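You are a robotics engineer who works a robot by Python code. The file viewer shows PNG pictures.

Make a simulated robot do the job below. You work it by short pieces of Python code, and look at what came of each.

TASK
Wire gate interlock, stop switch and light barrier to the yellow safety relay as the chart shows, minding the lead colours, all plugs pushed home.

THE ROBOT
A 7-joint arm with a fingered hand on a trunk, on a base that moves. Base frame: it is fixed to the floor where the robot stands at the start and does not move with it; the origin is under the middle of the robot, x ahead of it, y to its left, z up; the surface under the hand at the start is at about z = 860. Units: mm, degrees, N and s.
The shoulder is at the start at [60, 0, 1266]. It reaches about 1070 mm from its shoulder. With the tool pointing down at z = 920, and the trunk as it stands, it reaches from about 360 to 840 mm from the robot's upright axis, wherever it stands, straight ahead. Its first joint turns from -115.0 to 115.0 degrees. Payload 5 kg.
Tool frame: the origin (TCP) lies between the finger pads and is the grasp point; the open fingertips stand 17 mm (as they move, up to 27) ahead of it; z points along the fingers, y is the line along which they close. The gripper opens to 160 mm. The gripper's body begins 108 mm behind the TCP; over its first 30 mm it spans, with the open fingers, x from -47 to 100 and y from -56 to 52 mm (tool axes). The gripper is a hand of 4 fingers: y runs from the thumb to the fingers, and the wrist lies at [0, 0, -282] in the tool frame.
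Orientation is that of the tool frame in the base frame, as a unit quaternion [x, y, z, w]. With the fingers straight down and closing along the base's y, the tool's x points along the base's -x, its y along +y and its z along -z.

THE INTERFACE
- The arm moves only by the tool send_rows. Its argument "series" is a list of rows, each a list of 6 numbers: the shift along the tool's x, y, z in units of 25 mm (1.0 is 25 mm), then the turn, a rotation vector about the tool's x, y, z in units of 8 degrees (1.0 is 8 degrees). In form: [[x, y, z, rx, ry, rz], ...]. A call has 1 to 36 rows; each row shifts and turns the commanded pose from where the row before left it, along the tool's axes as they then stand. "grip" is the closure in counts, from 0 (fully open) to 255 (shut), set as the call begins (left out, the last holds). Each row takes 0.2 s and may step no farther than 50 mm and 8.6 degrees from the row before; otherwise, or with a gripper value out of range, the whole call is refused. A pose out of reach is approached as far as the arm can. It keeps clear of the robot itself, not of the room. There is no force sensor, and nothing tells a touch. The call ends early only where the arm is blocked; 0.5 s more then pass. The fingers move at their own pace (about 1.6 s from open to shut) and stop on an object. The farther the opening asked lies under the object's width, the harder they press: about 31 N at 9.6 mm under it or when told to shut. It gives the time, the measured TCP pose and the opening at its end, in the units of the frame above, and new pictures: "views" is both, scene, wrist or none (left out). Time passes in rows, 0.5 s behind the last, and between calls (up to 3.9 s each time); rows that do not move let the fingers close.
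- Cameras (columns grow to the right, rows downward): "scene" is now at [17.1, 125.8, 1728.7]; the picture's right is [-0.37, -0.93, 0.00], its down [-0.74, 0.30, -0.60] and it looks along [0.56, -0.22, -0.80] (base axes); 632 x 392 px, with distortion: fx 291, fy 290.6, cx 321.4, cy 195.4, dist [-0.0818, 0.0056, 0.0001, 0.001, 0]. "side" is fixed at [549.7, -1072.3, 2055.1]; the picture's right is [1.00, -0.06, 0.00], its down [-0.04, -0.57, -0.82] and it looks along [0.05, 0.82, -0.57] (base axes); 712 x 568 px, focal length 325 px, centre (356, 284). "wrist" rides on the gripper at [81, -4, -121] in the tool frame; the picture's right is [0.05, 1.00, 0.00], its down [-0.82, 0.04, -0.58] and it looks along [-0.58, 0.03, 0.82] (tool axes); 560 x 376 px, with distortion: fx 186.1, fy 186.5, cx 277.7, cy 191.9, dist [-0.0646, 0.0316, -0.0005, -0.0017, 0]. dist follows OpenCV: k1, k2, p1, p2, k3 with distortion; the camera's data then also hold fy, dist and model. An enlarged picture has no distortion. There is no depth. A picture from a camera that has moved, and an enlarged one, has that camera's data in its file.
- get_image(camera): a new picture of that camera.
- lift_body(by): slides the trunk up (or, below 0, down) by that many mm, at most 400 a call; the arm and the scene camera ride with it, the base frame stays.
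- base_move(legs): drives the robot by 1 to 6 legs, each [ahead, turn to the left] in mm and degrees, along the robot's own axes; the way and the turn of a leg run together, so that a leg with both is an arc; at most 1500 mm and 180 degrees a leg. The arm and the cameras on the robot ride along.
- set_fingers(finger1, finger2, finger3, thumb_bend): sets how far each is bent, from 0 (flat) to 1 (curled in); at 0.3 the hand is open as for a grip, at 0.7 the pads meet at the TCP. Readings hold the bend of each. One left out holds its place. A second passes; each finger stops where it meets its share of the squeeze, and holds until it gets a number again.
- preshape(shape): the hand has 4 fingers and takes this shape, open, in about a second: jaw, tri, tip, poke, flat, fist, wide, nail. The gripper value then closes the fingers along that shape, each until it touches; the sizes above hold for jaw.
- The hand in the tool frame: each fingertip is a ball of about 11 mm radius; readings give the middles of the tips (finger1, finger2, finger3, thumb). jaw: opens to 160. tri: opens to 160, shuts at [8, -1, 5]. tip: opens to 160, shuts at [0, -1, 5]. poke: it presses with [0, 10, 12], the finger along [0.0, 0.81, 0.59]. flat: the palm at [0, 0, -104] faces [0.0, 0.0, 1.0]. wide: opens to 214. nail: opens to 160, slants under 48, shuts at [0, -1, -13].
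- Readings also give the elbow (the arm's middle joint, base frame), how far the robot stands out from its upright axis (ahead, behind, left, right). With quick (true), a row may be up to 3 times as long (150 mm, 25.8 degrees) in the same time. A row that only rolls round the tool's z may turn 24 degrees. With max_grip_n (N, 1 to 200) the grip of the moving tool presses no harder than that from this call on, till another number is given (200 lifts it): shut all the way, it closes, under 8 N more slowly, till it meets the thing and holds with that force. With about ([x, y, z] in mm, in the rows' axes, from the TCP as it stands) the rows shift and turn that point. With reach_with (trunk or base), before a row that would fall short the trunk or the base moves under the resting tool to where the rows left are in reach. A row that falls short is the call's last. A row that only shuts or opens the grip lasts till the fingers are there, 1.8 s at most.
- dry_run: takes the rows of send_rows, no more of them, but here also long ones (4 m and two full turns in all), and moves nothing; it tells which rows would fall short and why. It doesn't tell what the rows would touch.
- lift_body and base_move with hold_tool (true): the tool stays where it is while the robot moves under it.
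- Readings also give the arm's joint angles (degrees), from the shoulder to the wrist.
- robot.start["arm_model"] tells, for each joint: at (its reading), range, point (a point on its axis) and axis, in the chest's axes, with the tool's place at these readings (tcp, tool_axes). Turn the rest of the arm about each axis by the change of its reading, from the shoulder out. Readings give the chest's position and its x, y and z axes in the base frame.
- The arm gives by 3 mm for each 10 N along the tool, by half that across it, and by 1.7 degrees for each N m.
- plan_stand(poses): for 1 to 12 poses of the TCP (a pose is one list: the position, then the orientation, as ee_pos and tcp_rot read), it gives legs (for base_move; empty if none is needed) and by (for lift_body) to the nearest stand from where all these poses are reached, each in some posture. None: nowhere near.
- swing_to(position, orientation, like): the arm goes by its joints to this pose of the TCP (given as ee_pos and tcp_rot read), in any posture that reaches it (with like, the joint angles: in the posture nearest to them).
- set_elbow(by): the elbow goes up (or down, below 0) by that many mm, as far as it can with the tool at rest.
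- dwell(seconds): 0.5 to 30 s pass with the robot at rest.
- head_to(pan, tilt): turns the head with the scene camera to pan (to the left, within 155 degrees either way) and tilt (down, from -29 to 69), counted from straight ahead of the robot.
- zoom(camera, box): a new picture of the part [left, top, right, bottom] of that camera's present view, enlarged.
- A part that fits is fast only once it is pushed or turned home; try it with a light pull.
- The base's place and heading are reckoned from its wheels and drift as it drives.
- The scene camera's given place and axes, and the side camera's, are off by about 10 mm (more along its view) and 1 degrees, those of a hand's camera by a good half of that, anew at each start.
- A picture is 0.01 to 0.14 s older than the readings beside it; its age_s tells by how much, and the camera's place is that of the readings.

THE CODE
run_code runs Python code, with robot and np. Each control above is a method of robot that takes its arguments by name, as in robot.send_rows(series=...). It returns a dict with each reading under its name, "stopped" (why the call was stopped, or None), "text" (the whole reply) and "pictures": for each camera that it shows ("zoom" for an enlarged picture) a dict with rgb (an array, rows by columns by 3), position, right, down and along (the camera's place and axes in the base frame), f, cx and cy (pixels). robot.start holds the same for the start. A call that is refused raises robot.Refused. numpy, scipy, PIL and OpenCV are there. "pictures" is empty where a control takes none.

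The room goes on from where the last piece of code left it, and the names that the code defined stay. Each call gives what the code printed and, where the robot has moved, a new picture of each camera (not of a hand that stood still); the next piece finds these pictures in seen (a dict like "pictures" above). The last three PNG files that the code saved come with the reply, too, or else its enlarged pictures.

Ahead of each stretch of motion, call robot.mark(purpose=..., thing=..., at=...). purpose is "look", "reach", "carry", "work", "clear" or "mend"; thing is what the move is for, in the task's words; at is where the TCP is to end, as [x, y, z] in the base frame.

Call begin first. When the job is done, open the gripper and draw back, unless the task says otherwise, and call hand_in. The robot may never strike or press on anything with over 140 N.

Request:
begin()

```text
The code runs in /workdir/runs/start0.
time_s: 0.0
ee_pos: [528.2, -137.0, 1106.1]
tcp_rot: [0.0, 1.0, 0.0, 0.0]
gripper_width: 159.7
shape: jaw
bend: [0.3, 0.3, 0.3, 0.3]
fingertips: [[29.5, 90.3, 7.0], [0.8, 89.4, 7.0], [-29.6, 89.7, 6.8], [-0.7, -92.5, 4.3]]
joint angles: [-3.3, 20.8, -23.0, 112.0, -4.8, 57.5, -130.7]
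elbow: [231.0, -6.0, 1612.6]
trunk travel left (down, up): [-875.0, 115.0]
robot x, y, heading: [-2.6, -1.0, 0.0]
stands out: [594.0, 302.0, 345.0, 345.0]
chest position: [-0.3, 0.0, 1265.9]
chest axes: [[1.0, 0.0, 0.0], [0.0, 1.0, 0.0], [0.0, 0.0, 1.0]]
head pan, tilt: [-21.8, 53.2]
at 0 s; pictures: scene, wrist, side
```

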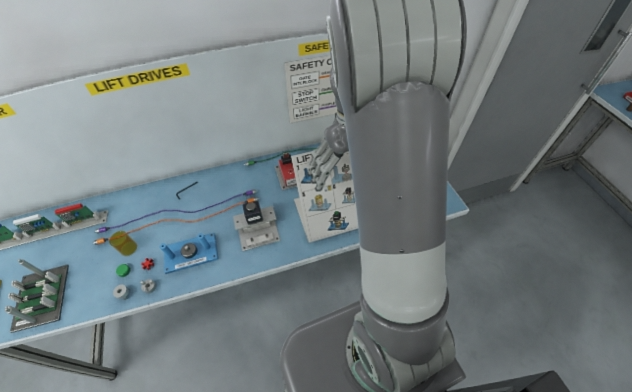

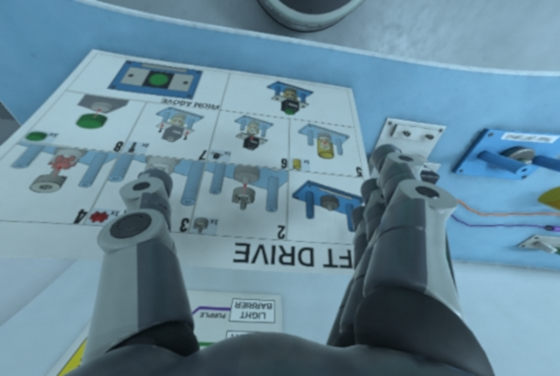

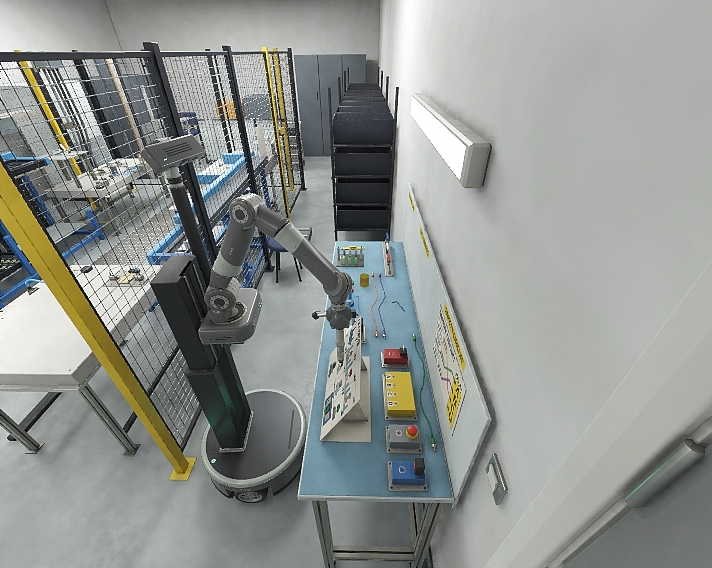

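```python
import numpy as np, cv2, json
from PIL import Image
print({k:v for k,v in robot.start.items() if k not in('pictures','text')})
def sv(p,name):
    Image.fromarray(p['rgb']).save(name)
def zoom(cam,box,name):
    r=robot.zoom(camera=cam,box=box); p=r['pictures']['zoom']; sv(p,name); print({k:v for k,v in p.items() if k!='rgb'}, p['rgb'].shape); return p
z1=zoom('side',[350,320,480,500],'z1.png')
z2=zoom('side',[330,230,440,350],'z2.png')
z3=zoom('scene',[270,30,360,130],'z3.png')
```

```text
{'stopped': None, 'time_s': 0.0, 'ee_pos': [528.2, -137.0, 1106.1], 'tcp_rot': [0.0, 1.0, 0.0, 0.0], 'gripper_width': 159.7, 'shape': 'jaw', 'bend': [0.3, 0.3, 0.3, 0.3], 'fingertips': [[29.5, 90.3, 7.0], [0.8, 89.4, 7.0], [-29.6, 89.7, 6.8], [-0.7, -92.5, 4.3]], 'joint angles': [-3.3, 20.8, -23.0, 112.0, -4.8, 57.5, -130.7], 'elbow': [231.0, -6.0, 1612.6], 'trunk travel left (down, up)': [-875.0, 115.0], 'robot x, y, heading': [-2.6, -1.0, 0.0], 'stands out': [594.0, 302.0, 345.0, 345.0], 'chest position': [-0.3, 0.0, 1265.9], 'chest axes': [[1.0, 0.0, 0.0], [0.0, 1.0, 0.0], [0.0, 0.0, 1.0]], 'head pan, tilt': [-21.8, 53.2], 'arm_model': {'at': [-3.29, 20.79, -23.04, 111.96, -4.79, 57.54, -130.68], 'range': [[-112.0, 112.0], [-18.0, 155.0], [-147.0, 147.0], [2.0, 147.0], [-164.0, 164.0], [-164.0, 164.0], [-172.0, 172.0]], 'point': [[59.9, 0.0, -99.9], [59.9, 0.0, 0.1], [101.1, 2.3, 108.6], [231.9, -5.7, 348.8], [344.1, -50.8, 296.2], [527.1, -137.4, 121.8], [527.2, -137.4, 51.8]], 'axis': [[0.0, 0.0, -1.0], [-0.0574, 0.9984, 0.0], [0.3544, 0.0203, 0.9349], [0.3125, 0.9397, -0.1389], [0.6849, -0.3242, -0.6525], [0.5647, 0.6566, -0.5001], [0.0002, 0.0, -1.0]], 'slides': [False, False, False, False, False, False, False], 'tcp': [527.2, -137.4, -160.0], 'tool_axes': [[-1.0, 0.0002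, -0.0002], [0.0002, 1.0, 0.0], [0.0002, 0.0, -1.0]]}}
{'position': array([  549.7, -1072.3,  2055.1]), 'right': array([ 0.998 , -0.0632,  0.    ]), 'down': array([-0.0362, -0.5719, -0.8195]), 'along': array([ 0.0518,  0.8179, -0.5731]), 'f': 1024.8, 'cx': 169.8, 'cy': -113.6, 'age_s': 0.025} (568, 712, 3)
{'position': array([  549.7, -1072.3,  2055.1]), 'right': array([ 0.998 , -0.0632,  0.    ]), 'down': array([-0.0362, -0.5719, -0.8195]), 'along': array([ 0.0518,  0.8179, -0.5731]), 'f': 1537.2, 'cx': 218.7, 'cy': 255.6, 'age_s': 0.025} (568, 712, 3)
{'position': array([  17.1,  125.8, 1728.7]), 'right': array([-0.3706, -0.9288,  0.    ]), 'down': array([-0.7437,  0.2967, -0.5991]), 'along': array([ 0.5564, -0.222 , -0.8007]), 'f': 1077.9, 'cx': 340.9, 'cy': 633.1, 'age_s': 0.037} (389, 632, 3)
at 0 s; pictures: z1.png, z2.png, z3.png
```

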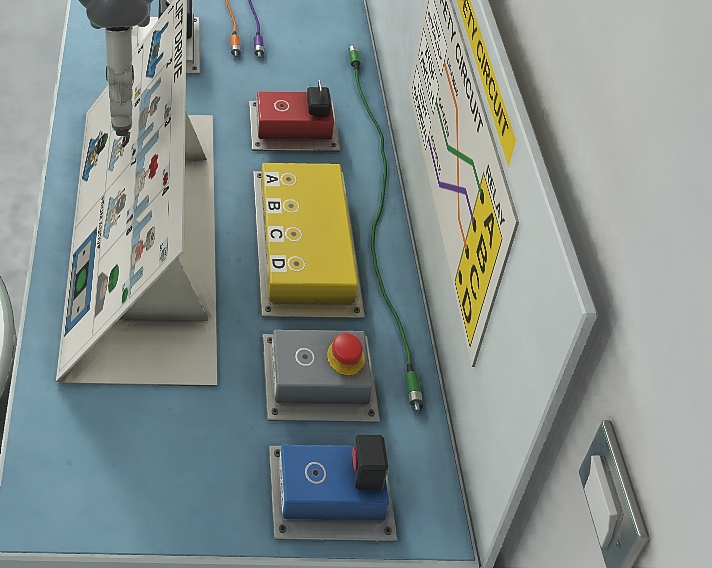

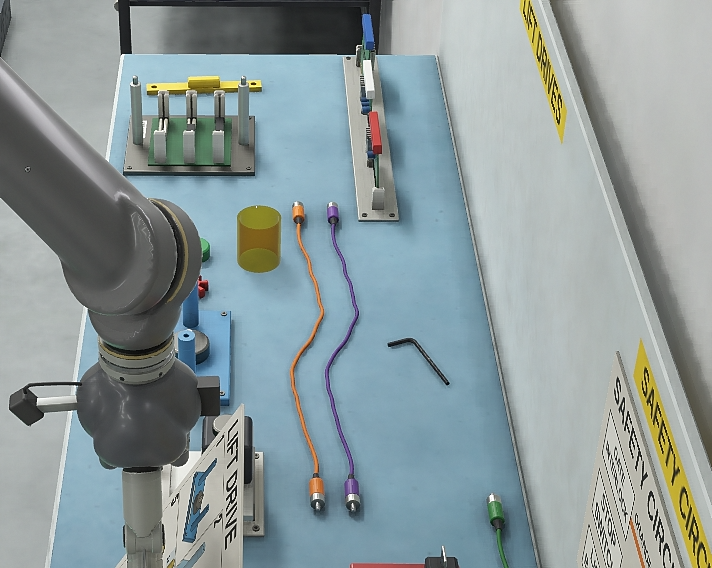

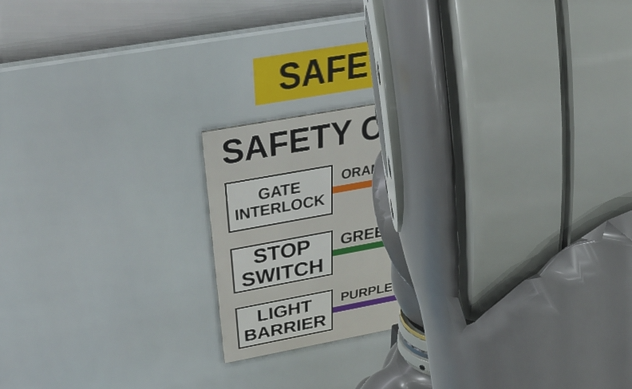

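```python
z4=zoom('side',[425,320,480,435],'z1.png')
z5=zoom('side',[375,340,440,420],'z2.png')
z6=zoom('side',[375,415,445,495],'z3.png')
```

```text
{'position': array([  549.7, -1072.3,  2055.1]), 'right': array([ 0.998 , -0.0632,  0.    ]), 'down': array([-0.0362, -0.5719, -0.8195]), 'along': array([ 0.0518,  0.8179, -0.5731]), 'f': 1604.0, 'cx': -120.6, 'cy': -177.8, 'age_s': 0.025} (568, 712, 3)
{'position': array([  549.7, -1072.3,  2055.1]), 'right': array([ 0.998 , -0.0632,  0.    ]), 'down': array([-0.0362, -0.5719, -0.8195]), 'along': array([ 0.0518,  0.8179, -0.5731]), 'f': 2305.7, 'cx': -9.6, 'cy': -397.6, 'age_s': 0.025} (568, 712, 3)
{'position': array([  549.7, -1072.3,  2055.1]), 'right': array([ 0.998 , -0.0632,  0.    ]), 'down': array([-0.0362, -0.5719, -0.8195]), 'along': array([ 0.0518,  0.8179, -0.5731]), 'f': 2305.7, 'cx': -27.4, 'cy': -930.1, 'age_s': 0.025} (568, 712, 3)
at 0 s; pictures: z1.png, z2.png, z3.png
```

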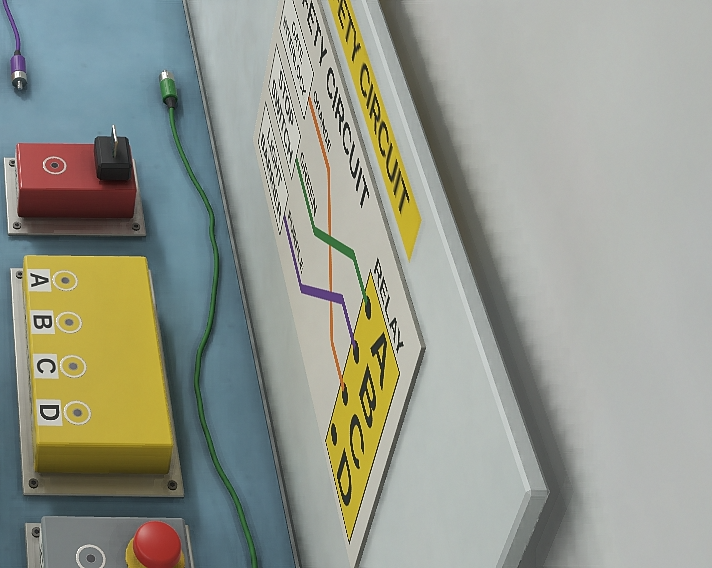

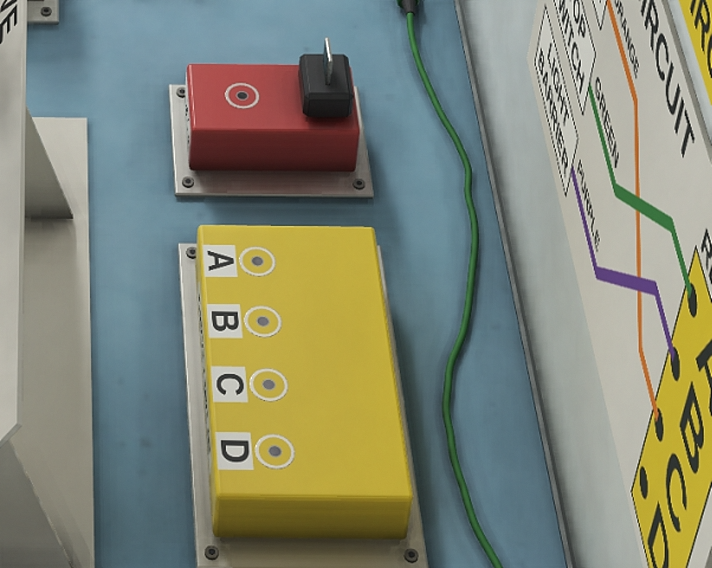

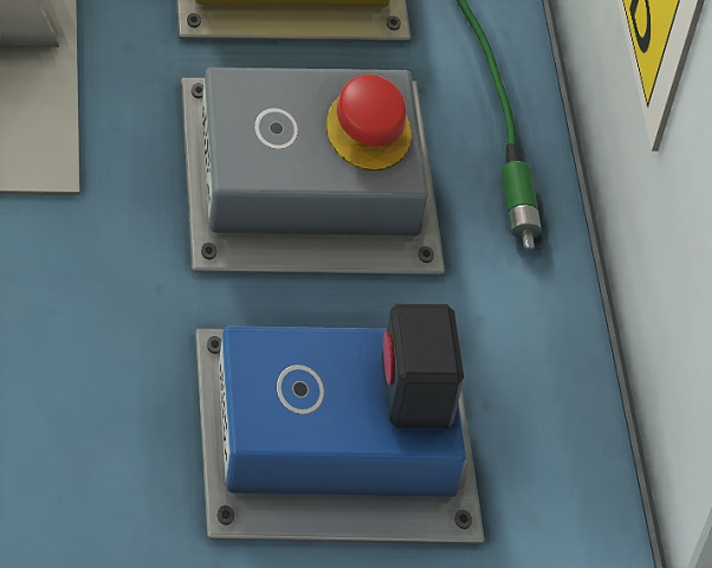

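```python
def ray(p,u,v):
    if 'dist' in p and p['dist'] is not None:
        K=np.array([[p['f'],0,p['cx']],[0,p.get('fy',p['f']),p['cy']],[0,0,1.]])
        xy=cv2.undistortPoints(np.array([[[u,v]]],float),K,np.array(p['dist'],float))[0,0]
    else: xy=np.array([(u-p['cx'])/p['f'],(v-p['cy'])/p['f']])
    d=np.array(p['right'])*xy[0]+np.array(p['down'])*xy[1]+np.array(p['along'])
    return np.array(p['position'],float), d/np.linalg.norm(d)
def onz(p,u,v,z):
    o,d=ray(p,u,v); return o+d*(z-o[2])/d[2]
def tri(*obs):
    A=np.zeros((3,3));b=np.zeros(3);rs=[]
    for p,u,v in obs:
        o,d=ray(p,u,v);M=np.eye(3)-np.outer(d,d);A+=M;b+=M@o;rs.append((o,M))
    x=np.linalg.solve(A,b); return x,[round(float(np.linalg.norm(M@(x-o))),1) for o,M in rs]
def proj(p,X):
    X=np.atleast_2d(X)-np.array(p['position']);c=np.stack([X@p['right'],X@p['down'],X@p['along']],1)
    if 'dist' in p and p['dist'] is not None:
        K=np.array([[p['f'],0,p['cx']],[0,p.get('fy',p['f']),p['cy']],[0,0,1.]])
        return cv2.projectPoints(c,np.zeros(3),np.zeros(3),K,np.array(p['dist'],float))[0][:,0]
    return c[:,:2]/c[:,2:]*p['f']+[p['cx'],p['cy']]
np.set_printoptions(precision=1,suppress=True)
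for n,(u,v) in dict(o1=(318,490),o1tip=(318,512),p1=(352,490),o2=(298,212),p2=(333,212),g1=(496,512),cyl=(258,262),key=(447,384)).items(): print(n,onz(z2,u,v,868))
for n,(u,v) in dict(red=(282,105),A=(289,179),B=(291,206),C=(293,234),D=(296,263),grey=(305,356),blue=(315,472)).items(): print(n,onz(z1,u,v,905))
for n,(u,v) in dict(g2=(414,385),card1=(57,382),card2=(217,384),card3=(213,116),tabR=(473,561),tabL=(0,553),back=(400,180)).items(): print(n,onz(z1,u,v,860))
print(robot.start['pictures'].keys(), {k:v for k,v in robot.start['pictures']['scene'].items() if k!='rgb'})
s1=zoom('scene',[215,140,315,215],'z1.png')
s2=zoom('scene',[80,205,160,265],'z2.png')
z7=zoom('side',[365,320,425,350],'z3.png')
```

```text
o1 [738.  163.4 868. ]
o1tip [734.1 129.2 868. ]
p1 [775.6 161.  868. ]
o2 [774.9 721.5 868. ]
p2 [824.  718.4 868. ]
g1 [927.3 117.  868. ]
cyl [708.6 603.6 868. ]
key [914.2 335.3 868. ]
red [785.5 -12.8 905. ]
A [ 774.2 -149.9  905. ]
B [ 769.7 -195.1  905. ]
C [ 765.2 -239.4  905. ]
D [ 762.  -283.1  905. ]
grey [ 752.  -408.5  905. ]
blue [ 740.2 -539.8  905. ]
g2 [ 884.2 -427.2  860. ]
card1 [ 456.6 -396.4  860. ]
card2 [ 648.4 -411.   860. ]
card3 [685.1  12.9 860. ]
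tabR [ 896.9 -618.2  860. ]
tabL [ 401.6 -579.2  860. ]
back [ 942.6 -125.8  860. ]
dict_keys(['scene', 'wrist', 'side']) {'position': array([  17.1,  125.8, 1728.7]), 'right': array([-0.4, -0.9,  0. ]), 'down': array([-0.7,  0.3, -0.6]), 'along': array([ 0.6, -0.2, -0.8]), 'f': 291.0, 'cx': 321.4, 'cy': 195.4, 'fy': 290.6, 'dist': array([-0.1,  0. ,  0. ,  0. ,  0. ]), 'model': 'radial', 'age_s': 0.037}
{'position': array([  17.1,  125.8, 1728.7]), 'right': array([-0.4, -0.9,  0. ]), 'down': array([-0.7,  0.3, -0.6]), 'along': array([ 0.6, -0.2, -0.8]), 'f': 1486.0, 'cx': 608.2, 'cy': 287.7, 'age_s': 0.037} (389, 632, 3)
{'position': array([  17.1,  125.8, 1728.7]), 'right': array([-0.4, -0.9,  0. ]), 'down': array([-0.7,  0.3, -0.6]), 'along': array([ 0.6, -0.2, -0.8]), 'f': 1745.3, 'cx': 1591.4, 'cy': -59.2, 'age_s': 0.037} (389, 632, 3)
{'position': array([  549.7, -1072.3,  2055.1]), 'right': array([ 1. , -0.1,  0. ]), 'down': array([-0. , -0.6, -0.8]), 'along': array([ 0.1,  0.8, -0.6]), 'f': 3853.7, 'cx': -106.8, 'cy': -321.2, 'age_s': 0.025} (568, 712, 3)
at 0 s; pictures: z1.png, z2.png, z3.png
```

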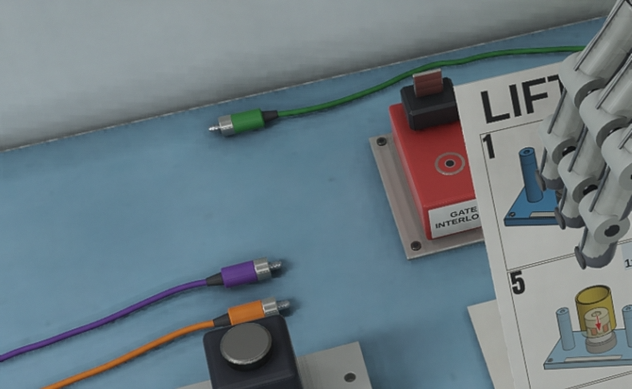

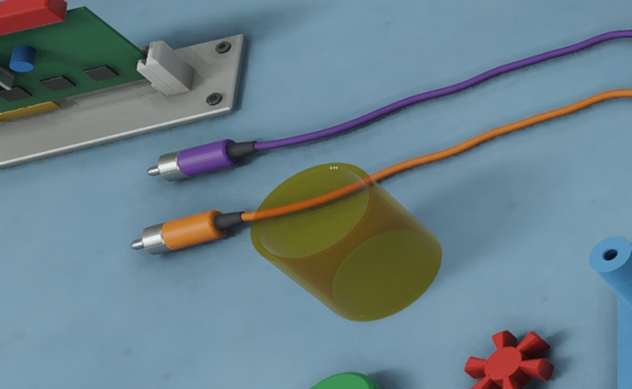

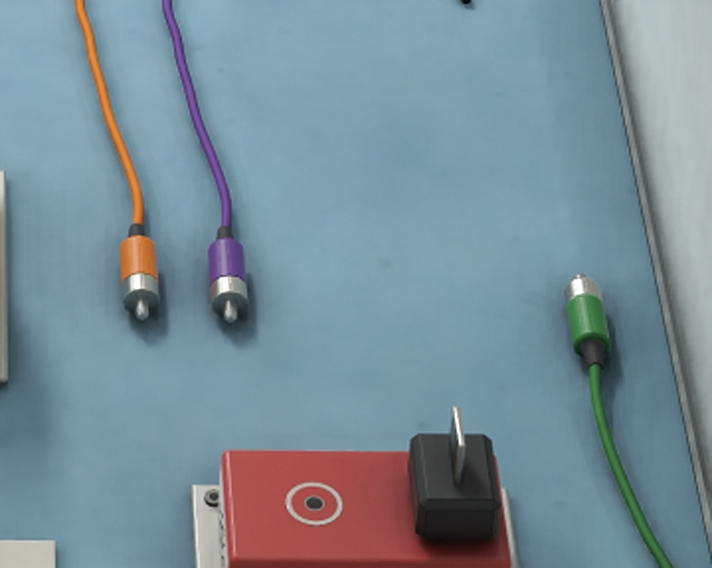

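```python
print('red',tri((s1,450,163),(z7,314,503)))
print('o tip',tri((s1,290,305),(z7,142,316)))
print('p tip',tri((s1,281,265),(z7,231,318)))
print('g tip',tri((s1,209,130),(z7,579,275)))
print('g relief end',tri((s1,277,115),(z7,594,364)))
print('o relief end',tri((s1,214,323),(z7,137,224)))
print('p relief end',tri((s1,206,281),(z7,225,226)))
print('card top left',tri((s1,453,85),(z2,243,403)))
print('o2 tip',tri((s2,132,246),(z2,297,201)))
print('p2 tip',tri((s2,147,172),(z2,332,201)))
print('screw',tri((s1,381,142),(z7,498,497)), tri((s1,416,245),(z7,212,497)))
z8=zoom('side',[355,265,395,295],'z1.png')
s3=zoom('scene',[130,160,310,290],'z2.png')
z9=zoom('side',[300,290,400,450],'z3.png')
```

```text
red (array([768. , -30.5, 901.5]), [21.2, 21.2])
o tip (array([716.2, 114.5, 863. ]), [23.6, 23.6])
p tip (array([755. , 111.3, 862.4]), [23.3, 23.3])
g tip (array([913. , 130.6, 859.1]), [22.6, 22.6])
g relief end (array([907.5,  75.7, 860.4]), [22.6, 22.6])
o relief end (array([720.5, 169.9, 864.1]), [24.0, 24.0])
p relief end (array([760. , 166.7, 863.8]), [23.4, 23.4])
card top left (array([ 626.3,   -7.1, 1125.5]), [19.8, 19.8])
o2 tip (array([761.6, 737.6, 850.1]), [26.2, 26.2])
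p2 tip (array([811.5, 734.2, 850. ]), [26.2, 26.2])
screw (array([851.5,   5.7, 857.5]), [23.5, 23.5]) (array([734.1,  11.5, 862.2]), [21.7, 21.7])
{'position': array([  549.7, -1072.3,  2055.1]), 'right': array([ 1. , -0.1,  0. ]), 'down': array([-0. , -0.6, -0.8]), 'along': array([ 0.1,  0.8, -0.6]), 'f': 5196.0, 'cx': 52.0, 'cy': 348.0, 'age_s': 0.025} (568, 712, 3)
{'position': array([  17.1,  125.8, 1728.7]), 'right': array([-0.4, -0.9,  0. ]), 'down': array([-0.7,  0.3, -0.6]), 'along': array([ 0.6, -0.2, -0.8]), 'f': 830.5, 'cx': 619.5, 'cy': 105.3, 'age_s': 0.037} (389, 632, 3)
{'position': array([  549.7, -1072.3,  2055.1]), 'right': array([ 1. , -0.1,  0. ]), 'down': array([-0. , -0.6, -0.8]), 'along': array([ 0.1,  0.8, -0.6]), 'f': 1152.9, 'cx': 377.3, 'cy': -21.3, 'age_s': 0.025} (568, 712, 3)
at 0 s; pictures: z1.png, z2.png, z3.png
```

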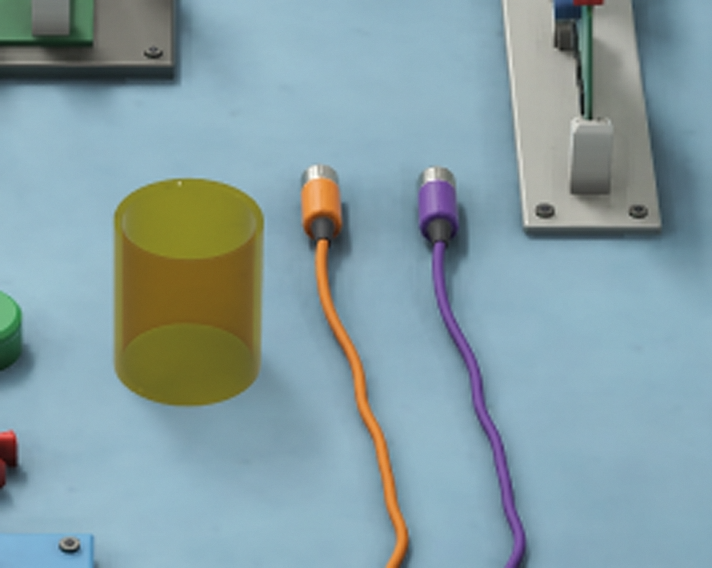

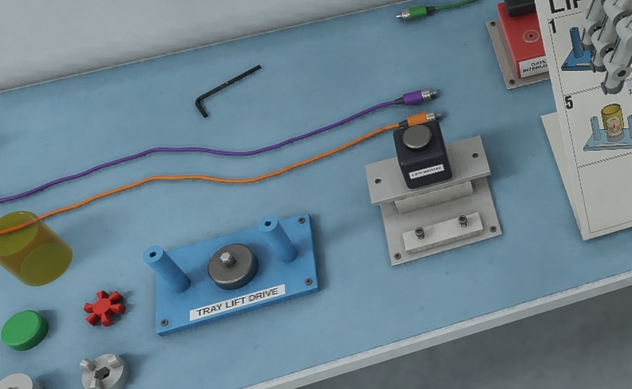

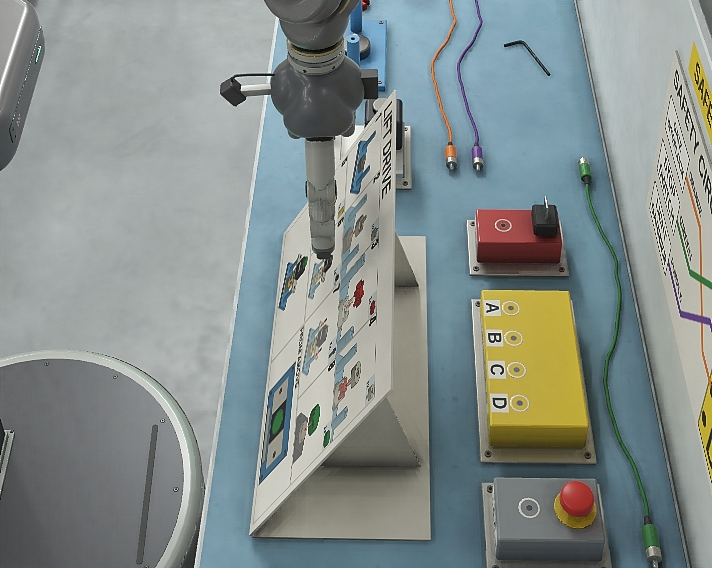

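```python
w1=zoom('wrist',[60,130,260,376],'z1.png')
w2=zoom('wrist',[320,120,520,376],'z2.png')
h1=zoom('side',[305,280,375,375],'z3.png')
```

```text
{'position': array([ 445.7, -143.2, 1226.4]), 'right': array([-0.1,  1. ,  0. ]), 'down': array([0.8, 0. , 0.6]), 'along': array([ 0.6,  0. , -0.8]), 'f': 275.8, 'cx': 457.4, 'cy': 93.5, 'age_s': 0.041} (375, 560, 3)
{'position': array([ 445.7, -143.2, 1226.4]), 'right': array([-0.1,  1. ,  0. ]), 'down': array([0.8, 0. , 0.6]), 'along': array([ 0.6,  0. , -0.8]), 'f': 264.1, 'cx': 120.4, 'cy': 105.1, 'age_s': 0.041} (375, 560, 3)
{'position': array([  549.7, -1072.3,  2055.1]), 'right': array([ 1. , -0.1,  0. ]), 'down': array([-0. , -0.6, -0.8]), 'along': array([ 0.1,  0.8, -0.6]), 'f': 1941.7, 'cx': 451.7, 'cy': 23.9, 'age_s': 0.025} (568, 712, 3)
at 0 s; pictures: z1.png, z2.png, z3.png
```

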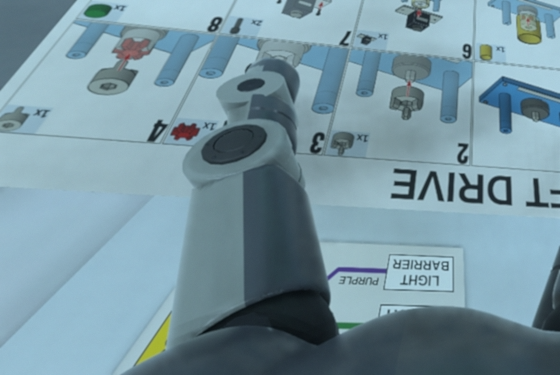

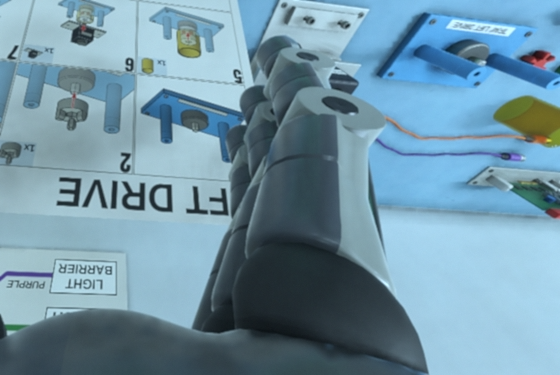

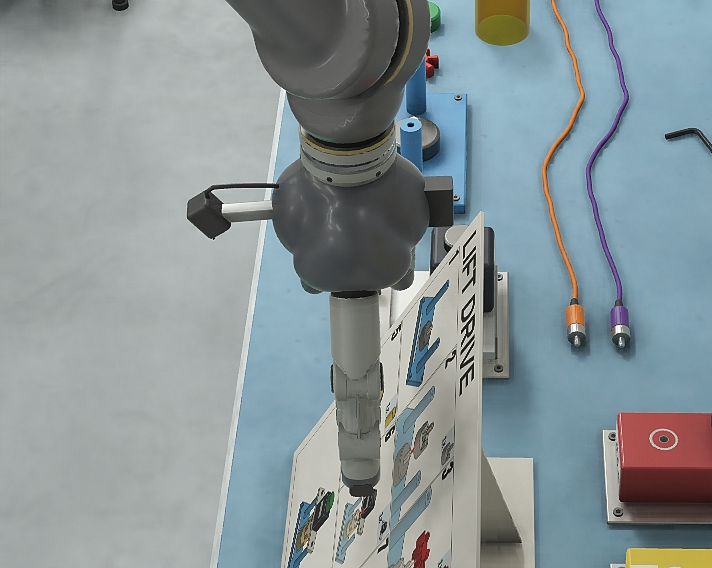

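```python
h2=zoom('scene',[285,105,365,200],'z1.png')
h3=zoom('side',[400,380,510,520],'z2.png')
h4=zoom('side',[190,130,370,370],'z3.png')
```

```text
{'position': array([  17.1,  125.8, 1728.7]), 'right': array([-0.4, -0.9,  0. ]), 'down': array([-0.7,  0.3, -0.6]), 'along': array([ 0.6, -0.2, -0.8]), 'f': 1179.7, 'cx': 301.1, 'cy': 370.6, 'age_s': 0.037} (389, 632, 3)
{'position': array([  549.7, -1072.3,  2055.1]), 'right': array([ 1. , -0.1,  0. ]), 'down': array([-0. , -0.6, -0.8]), 'along': array([ 0.1,  0.8, -0.6]), 'f': 1317.6, 'cx': -45.7, 'cy': -389.5, 'age_s': 0.025} (568, 712, 3)
{'position': array([  549.7, -1072.3,  2055.1]), 'right': array([ 1. , -0.1,  0. ]), 'down': array([-0. , -0.6, -0.8]), 'along': array([ 0.1,  0.8, -0.6]), 'f': 768.6, 'cx': 535.9, 'cy': 364.5, 'age_s': 0.025} (568, 712, 3)
at 0 s; pictures: z1.png, z2.png, z3.png
```

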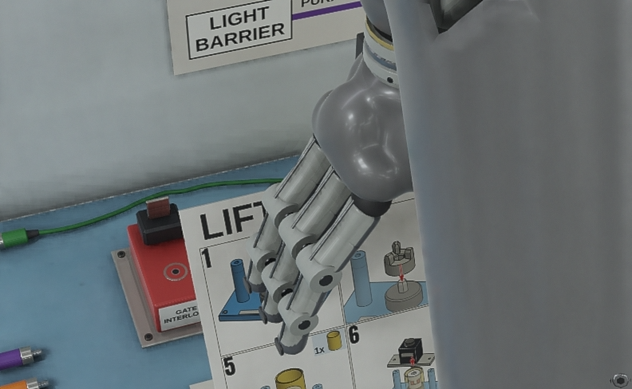

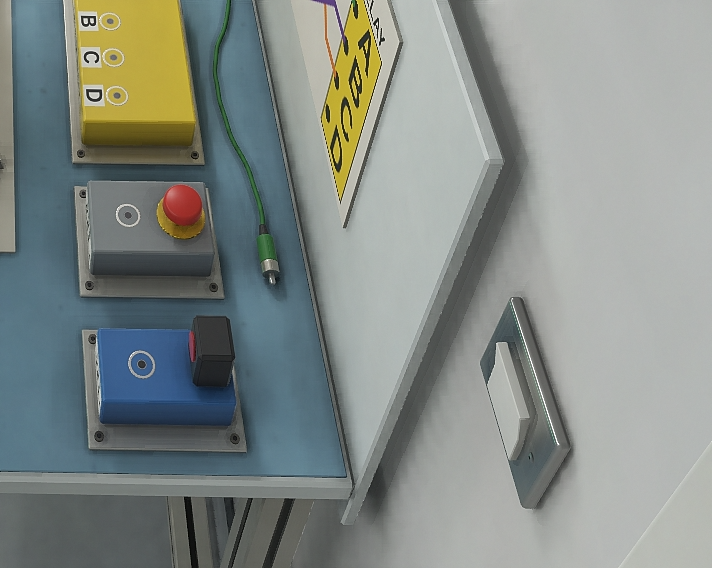

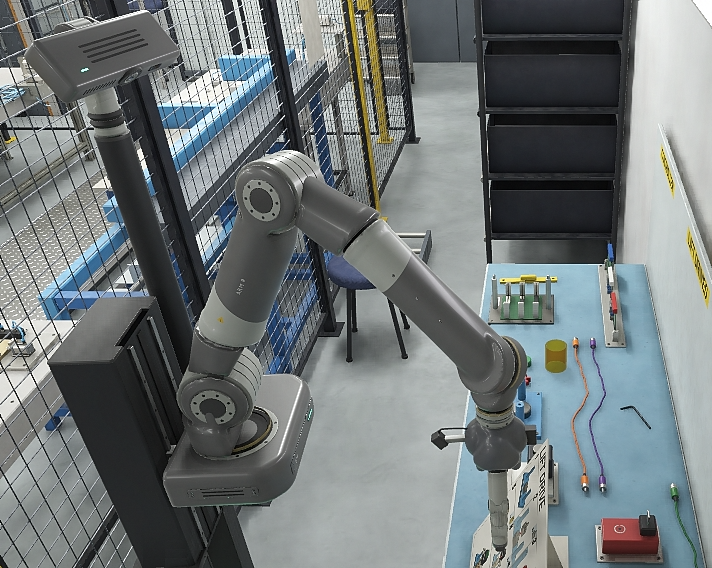

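```python
from scipy.spatial.transform import Rotation as Rot
st=robot.start
P0=np.array(st['ee_pos']);R0=Rot.from_quat(st['tcp_rot']).as_matrix()
tips=np.array(st['fingertips'])@R0.T+P0
print(tips)
print('h1',proj(h1,tips),proj(h1,P0+R0@[81,-4,-121]),proj(h1,P0+R0@[0,0,-282]))
print('h2',proj(h2,tips))
print('w1',proj(w1,tips),'w2',proj(w2,tips))
print('h4',proj(h4,[st['elbow'],[60,0,1266],[17.1,125.8,1728.7]]))
for k,p in st['pictures'].items(): print(k,{a:(np.round(b,4).tolist() if isinstance(b,np.ndarray) else b) for a,b in p.items() if a!='rgb'})
a1=zoom('side',[325,345,355,370],'z1.png')
a2=zoom('scene',[300,165,340,195],'z2.png')
a3=zoom('wrist',[350,100,560,250],'z3.png')
```

```text
[[ 498.7  -46.7 1099.1]
 [ 527.4  -47.6 1099.1]
 [ 557.8  -47.3 1099.3]
 [ 528.9 -229.5 1101.8]]
h1 [[289.4 302.7]
 [329.7 301.8]
 [372.3 299.5]
 [335.3 495.7]] [[197.5 260. ]] [[315.2  45.1]]
h2 [[274.5 323.8]
 [261.  293.9]
 [245.7 263.7]
 [492.4 220. ]]
w1 [[645.   40.3]
 [620.7  87.9]
 [602.1 128.5]
 [287.5  79.1]] w2 [[300.1  54.2]
 [276.8  99.7]
 [259.  138.7]
 [-42.3  91.3]]
h4 [[268.8 201.2]
 [207.9 394.6]
 [126.3  95.7]]
scene {'position': [17.1, 125.8, 1728.7], 'right': [-0.3706, -0.9288, 0.0], 'down': [-0.7437, 0.2967, -0.5991], 'along': [0.5564, -0.222, -0.8007], 'f': 291.0, 'cx': 321.4, 'cy': 195.4, 'fy': 290.6, 'dist': [-0.0818, 0.0056, 0.0001, 0.001, 0.0], 'model': 'radial', 'age_s': 0.037}
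wrist {'position': [445.7, -143.2, 1226.4], 'right': [-0.0505, 0.9987, 0.0016], 'down': [0.8151, 0.0403, 0.578], 'along': [0.5773, 0.0305, -0.816], 'f': 186.1, 'cx': 277.7, 'cy': 191.9, 'fy': 186.5, 'dist': [-0.0646, 0.0316, -0.0005, -0.0017, 0.0], 'model': 'radial', 'age_s': 0.041}
side {'position': [549.7, -1072.3, 2055.1], 'right': [0.998, -0.0632, 0.0], 'down': [-0.0362, -0.5719, -0.8195], 'along': [0.0518, 0.8179, -0.5731], 'f': 324.8, 'cx': 356.0, 'cy': 284.0, 'age_s': 0.025}
{'position': array([  549.7, -1072.3,  2055.1]), 'right': array([ 1. , -0.1,  0. ]), 'down': array([-0. , -0.6, -0.8]), 'along': array([ 0.1,  0.8, -0.6]), 'f': 5196.0, 'cx': 612.0, 'cy': -892.0, 'age_s': 0.025} (568, 712, 3)
{'position': array([  17.1,  125.8, 1728.7]), 'right': array([-0.4, -0.9,  0. ]), 'down': array([-0.7,  0.3, -0.6]), 'along': array([ 0.6, -0.2, -0.8]), 'f': 3771.0, 'cx': 334.4, 'cy': 394.4, 'age_s': 0.037} (389, 632, 3)
{'position': array([ 445.7, -143.2, 1226.4]), 'right': array([-0.1,  1. ,  0. ]), 'down': array([0.8, 0. , 0.6]), 'along': array([ 0.6,  0. , -0.8]), 'f': 450.5, 'cx': -147.3, 'cy': 229.5, 'age_s': 0.041} (375, 560, 3)
at 0 s; pictures: z1.png, z2.png, z3.png
```

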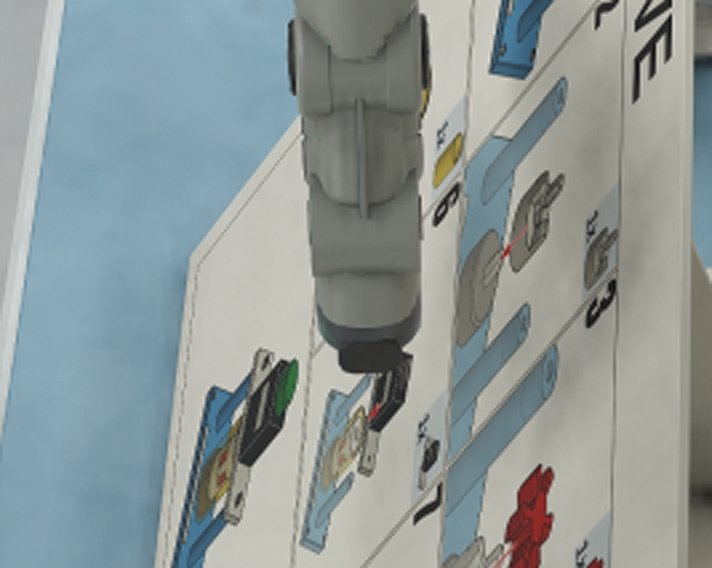

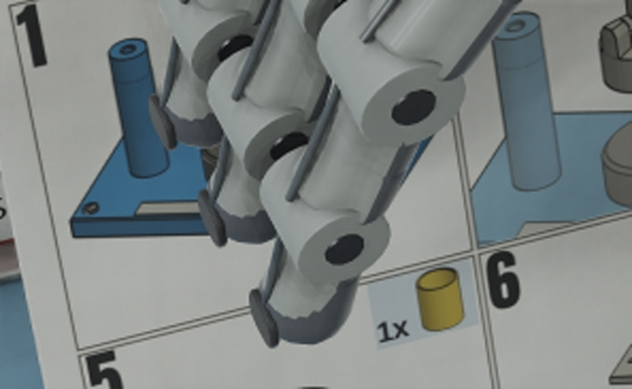

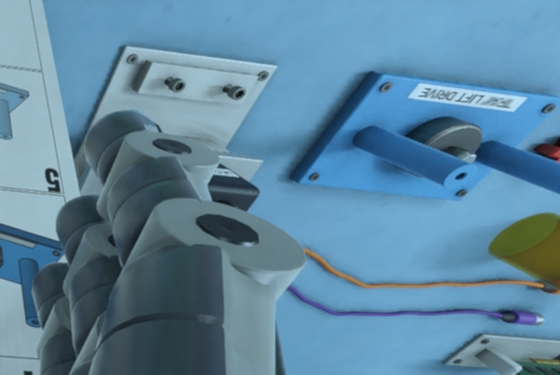

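```python
b1=zoom('scene',[155,225,230,280],'z1.png')
b2=zoom('wrist',[0,20,200,170],'z2.png')
b3=zoom('side',[310,410,385,470],'z3.png')
```

```text
{'position': array([  17.1,  125.8, 1728.7]), 'right': array([-0.4, -0.9,  0. ]), 'down': array([-0.7,  0.3, -0.6]), 'along': array([ 0.6, -0.2, -0.8]), 'f': 1956.0, 'cx': 1207.0, 'cy': -201.4, 'age_s': 0.037} (389, 632, 3)
{'position': array([ 445.7, -143.2, 1226.4]), 'right': array([-0.1,  1. ,  0. ]), 'down': array([0.8, 0. , 0.6]), 'along': array([ 0.6,  0. , -0.8]), 'f': 449.4, 'cx': 704.5, 'cy': 427.0, 'age_s': 0.041} (375, 560, 3)
{'position': array([  549.7, -1072.3,  2055.1]), 'right': array([ 1. , -0.1,  0. ]), 'down': array([-0. , -0.6, -0.8]), 'along': array([ 0.1,  0.8, -0.6]), 'f': 3074.3, 'cx': 436.5, 'cy': -1192.8, 'age_s': 0.025} (568, 712, 3)
at 0 s; pictures: z1.png, z2.png, z3.png
```

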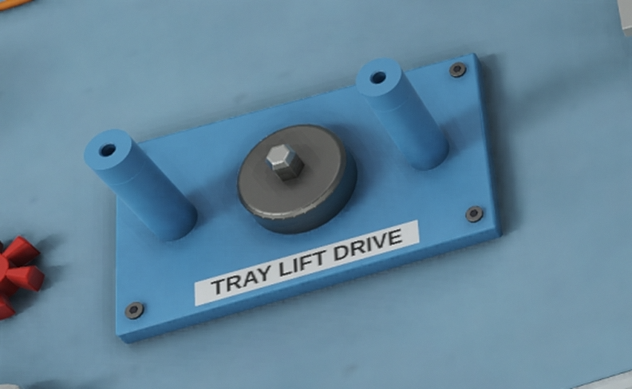

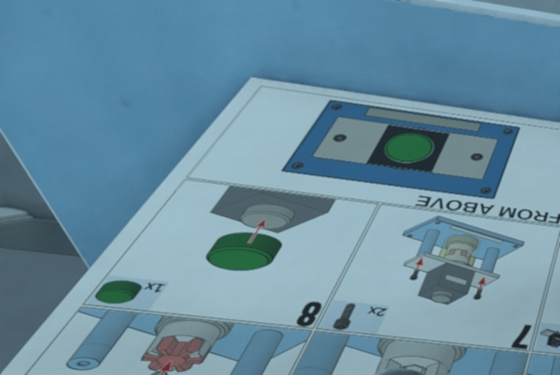

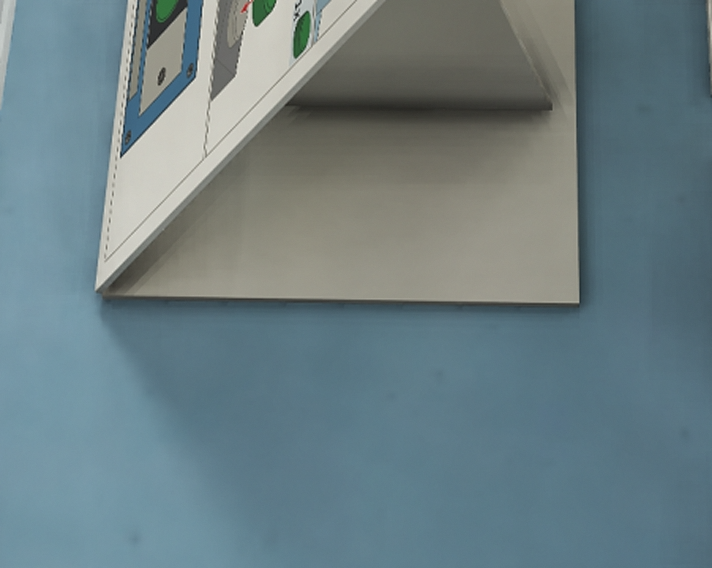

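```python
b4=zoom('scene',[225,190,325,255],'z1.png')
b5=zoom('wrist',[260,50,460,184],'z2.png')
b6=zoom('side',[340,290,415,350],'z3.png')
```

```text
{'position': array([  17.1,  125.8, 1728.7]), 'right': array([-0.4, -0.9,  0. ]), 'down': array([-0.7,  0.3, -0.6]), 'along': array([ 0.6, -0.2, -0.8]), 'f': 1719.2, 'cx': 593.8, 'cy': 31.9, 'age_s': 0.037} (389, 632, 3)
{'position': array([ 445.7, -143.2, 1226.4]), 'right': array([-0.1,  1. ,  0. ]), 'down': array([0.8, 0. , 0.6]), 'along': array([ 0.6,  0. , -0.8]), 'f': 502.3, 'cx': 48.3, 'cy': 395.8, 'age_s': 0.041} (375, 560, 3)
{'position': array([  549.7, -1072.3,  2055.1]), 'right': array([ 1. , -0.1,  0. ]), 'down': array([-0. , -0.6, -0.8]), 'along': array([ 0.1,  0.8, -0.6]), 'f': 3074.3, 'cx': 152.5, 'cy': -56.8, 'age_s': 0.025} (568, 712, 3)
at 0 s; pictures: z1.png, z2.png, z3.png
```

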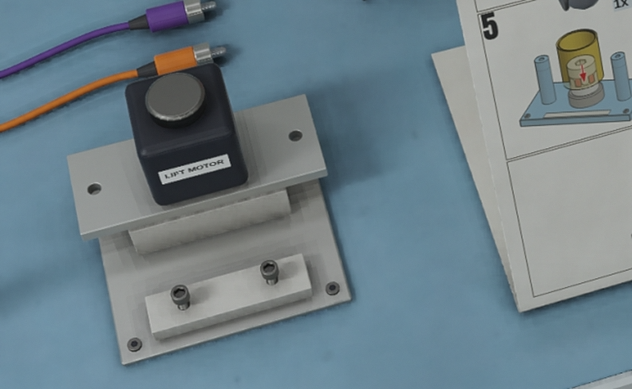

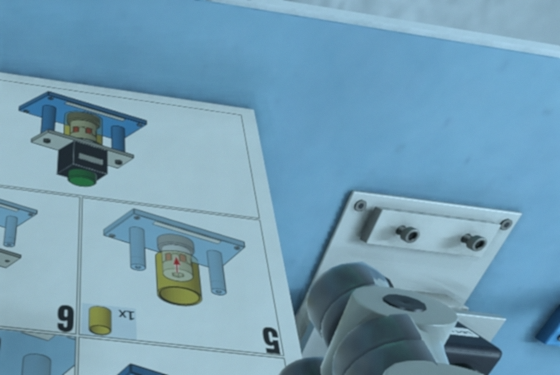

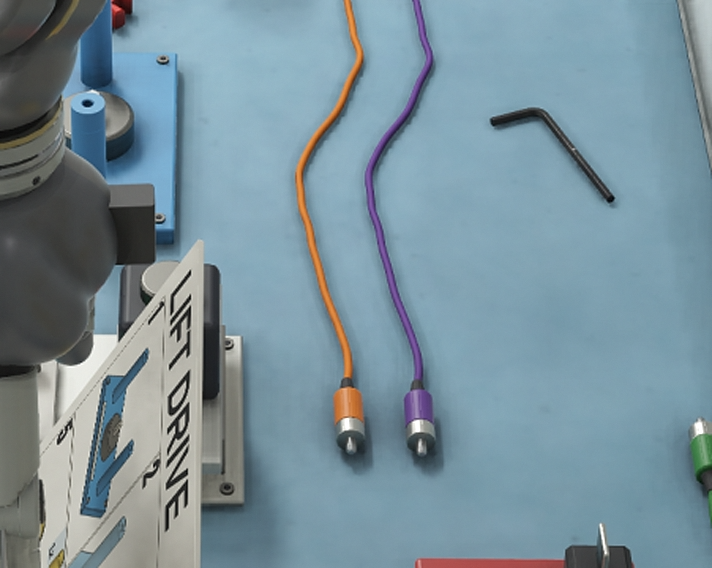

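```python
from scipy.optimize import least_squares
CAM={'scene':np.zeros(6),'side':np.zeros(6),'wrist':np.zeros(6)}
for p in (z1,z2,z4,z5,z6,z7,z8,z9,h1,h3,h4,a1,b3,b6): p['cam']='side'
for p in (z3,s1,s2,s3,h2,a2,b1,b4): p['cam']='scene'
for p in (w1,w2,a3,b2,b5): p['cam']='wrist'
def cor(p,C=None):
    d=(C or CAM)[p['cam']]
    M=np.stack([p['right'],p['down'],p['along']],1)
    U,_,Vt=np.linalg.svd(M);M=U@Vt
    M2=M@Rot.from_rotvec(np.radians(d[3:])).as_matrix()
    q=dict(p);q['position']=np.array(p['position'])+M@d[:3];q['right'],q['down'],q['along']=M2.T
    return q
OBS={
 'bFR':[(b1,474,214),(a3,386,86)],'bBR':[(b1,457,69),(a3,314,176),(b6,160,218)],'bFL':[(b1,134,310),(a3,551,108)],
 'post':[(b1,378,78),(a3,461,177),(b6,88,103)],'bBL':[(b6,163,60),(a3,461,193)],
 'mFR':[(b4,333,288),(b5,360,205)],'mFL':[(b4,134,344),(b5,505,224)],'mS1':[(b4,269,268),(b5,411,235)],'mS2':[(b4,180,293),(b5,479,243)],
 'cFR':[(b2,252,77),(b3,96,290)],'cFL':[(b4,519,310),(b5,255,109),(a1,190,258)],'cTL':[(s1,453,85),(b6,199,240)],'cBL':[(b4,432,54),(z9,426,237)],
 'k1':[(s3,205,115),(b6,492,121)],'k2':[(s3,259,67),(b6,611,199)],
 'o1t':[(s1,290,305),(b6,351,452)],'p1t':[(s1,281,265),(b6,423,453)],
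 'o1r':[(s1,214,323),(z7,137,224)],'p1r':[(s1,206,281),(z7,225,226)],'g1r':[(s1,277,115),(z7,594,364)],'g1t':[(s1,209,130),(z7,579,275)],
 'p2r':[(s2,254,147),(z8,438,241),(a3,499,315)],'o2r':[(s2,243,217),(z8,322,239)],
 'r1':[(s2,214,99),(z8,545,211)],'r2':[(s2,223,47),(z8,638,212)],
 'rs1':[(s1,381,142),(z7,498,497)],'rs2':[(s1,416,245),(z7,212,497)],'red':[(s1,450,163),(z7,314,503)]}
KNOWN=[(a1,368,318,tips[3],2.0),(a2,309,298,tips[0],2.),(a2,248,200,tips[1],2.5),(a2,193,104,tips[2],2.5),(b5,345,300,tips[0],2.),(h4,262,197,np.array(st['elbow']),15)]
LEVEL=[['o1t','p1t','o1r','p1r','g1r','g1t','p2r','o2r'],['bFR','bBR','bFL','bBL'],['mFR','mFL','rs1','rs2'],['cFR','cFL'],['k1','k2']]
def rres(p,u,v,X,C):
    q=cor(p,C);o,d=ray(q,u,v);e=X-o;e=e-d*(e@d);return np.array([e@q['right'],e@q['down'],e@q['along']])
def bundle(extra=None,verbose=True):
    global CAM,PT
    names=list(OBS);X0=np.concatenate([tri(*[(cor(p),u,v) for p,u,v in OBS[n]])[0] for n in names])
    x0=np.concatenate([CAM['scene'],CAM['side'],CAM['wrist'],X0])
    def un(x): return {'scene':x[:6],'side':x[6:12],'wrist':x[12:18]},dict(zip(names,x[18:].reshape(-1,3)))
    def f(x):
        C,P=un(x);r=[C['scene']/[7,7,12,.8,.8,.8],C['side']/[7,7,12,.8,.8,.8],C['wrist']/[4,4,6,.5,.5,.5]]
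        for n in names:
            for p,u,v in OBS[n]:
                dist=np.linalg.norm(P[n]-p['position']);r.append(rres(p,u,v,P[n],C)/(0.3+1.5*dist/p['f']))
        for p,u,v,X,s in KNOWN: r.append(rres(p,u,v,X,C)/s)
        for L in LEVEL:
            z=np.array([P[n][2] for n in L]);r.append((z-z.mean())/1.0)
        if extra: r.append(extra(C,P))
        return np.concatenate(r)
    s=least_squares(f,x0,loss='soft_l1');CAM,PT=un(s.x)
    cov=np.linalg.inv(s.jac.T@s.jac);sd=np.sqrt(np.diag(cov))
    if verbose:
        for i,k in enumerate(CAM): print(k,np.round(CAM[k],2).tolist(),np.round(sd[6*i:6*i+6],2).tolist())
        for i,n in enumerate(names): print(n,PT[n],sd[18+3*i:21+3*i],[round(float(np.linalg.norm(rres(p,u,v,PT[n],CAM))),1) for p,u,v in OBS[n]])
        print([round(float(np.linalg.norm(rres(p,u,v,X,CAM))),1) for p,u,v,X,s_ in KNOWN])
bundle()
```

```text
scene [-10.9, 0.47, 6.09, 0.88, 0.03, 0.28] [7.28, 4.53, 7.32, 0.3, 0.49, 0.29]
side [0.33, 0.33, 2.87, -0.59, -0.83, -0.26] [5.84, 4.96, 9.79, 0.19, 0.26, 0.39]
wrist [6.15, 0.17, -4.67, 0.03, 0.93, 0.19] [2.4, 1.98, 2.98, 0.37, 0.36, 0.31]
bFR [533.1 304.  875.2] [3.4 4.1 3.7] [0.1, 0.4]
bBR [615.7 299.3 875.2] [3.4 4.3 3.5] [0.2, 0.7, 0.4]
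bFL [543.2 455.8 875.3] [4.2 5.5 3.7] [0.1, 0.8]
post [575.2 319.6 946.6] [3.4 4.2 3.2] [0.7, 0.8, 0.6]
bBL [625.6 450.5 875.3] [4.2 6.3 3.7] [0.0, 0.1]
mFR [524.4  93.9 867.2] [2.6 2.7 3.5] [0.1, 0.2]
mFL [531.9 205.8 867.1] [3.  3.4 3.5] [0.1, 0.4]
mS1 [537.5 124.2 888.2] [2.8 2.9 4. ] [0.0, 0.0]
mS2 [540.1 173.8 889.2] [3.  3.2 4. ] [0.0, 0.1]
cFR [ 441.8 -415.3  868.6] [2.8 3.2 3.3] [0.5, 0.1]
cFL [470.6   1.4 868.5] [2.1 2.3 3.1] [0.6, 0.2, 0.2]
cTL [ 619.1   -9.3 1127.2] [2.2 2.  2.5] [0.4, 0.3]
cBL [662.  -11.4 864.7] [3.  2.9 4. ] [0.0, 0.2]
k1 [825.4 392.4 864.3] [4.7 6.3 4.3] [2.0, 0.3]
k2 [885.7 316.1 863.9] [4.7 6.  4.3] [1.1, 0.4]
o1t [708.6 107.8 870.6] [3.  3.5 3.6] [0.9, 0.4]
p1t [747.  104.8 870.6] [3.2 3.7 3.6] [0.9, 0.4]
o1r [712.2 163.1 871.1] [3.2 3.9 3.6] [1.0, 0.6]
p1r [751.  159.9 871.2] [3.3 4.  3.6] [0.8, 0.5]
g1r [896.5  69.5 870.8] [4.  4.4 3.7] [0.1, 0.0]
g1t [900.6 123.  870.6] [4.1 4.7 3.7] [0.5, 0.3]
p2r [784.3 648.  870.8] [5.6 8.2 3.8] [0.2, 0.1, 1.5]
o2r [737.6 651.5 870.9] [5.4 8.  3.8] [0.6, 0.3]
r1 [831.1 673.3 866.9] [5.9 8.9 4.7] [0.7, 0.3]
r2 [868.9 670.6 866.9] [6.1 9.  4.8] [1.1, 0.4]
rs1 [843.4   0.7 867.1] [3.6 4.  3.6] [2.2, 0.5]
rs2 [727.7   6.9 867.5] [2.9 3.3 3.5] [1.1, 0.3]
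red [761.3 -34.5 907.6] [2.9 3.3 3.5] [0.5, 0.2]
[1.1, 2.5, 1.3, 2.1, 0.5, 26.6]
at 0 s; pictures: none, as the robot has not moved
```

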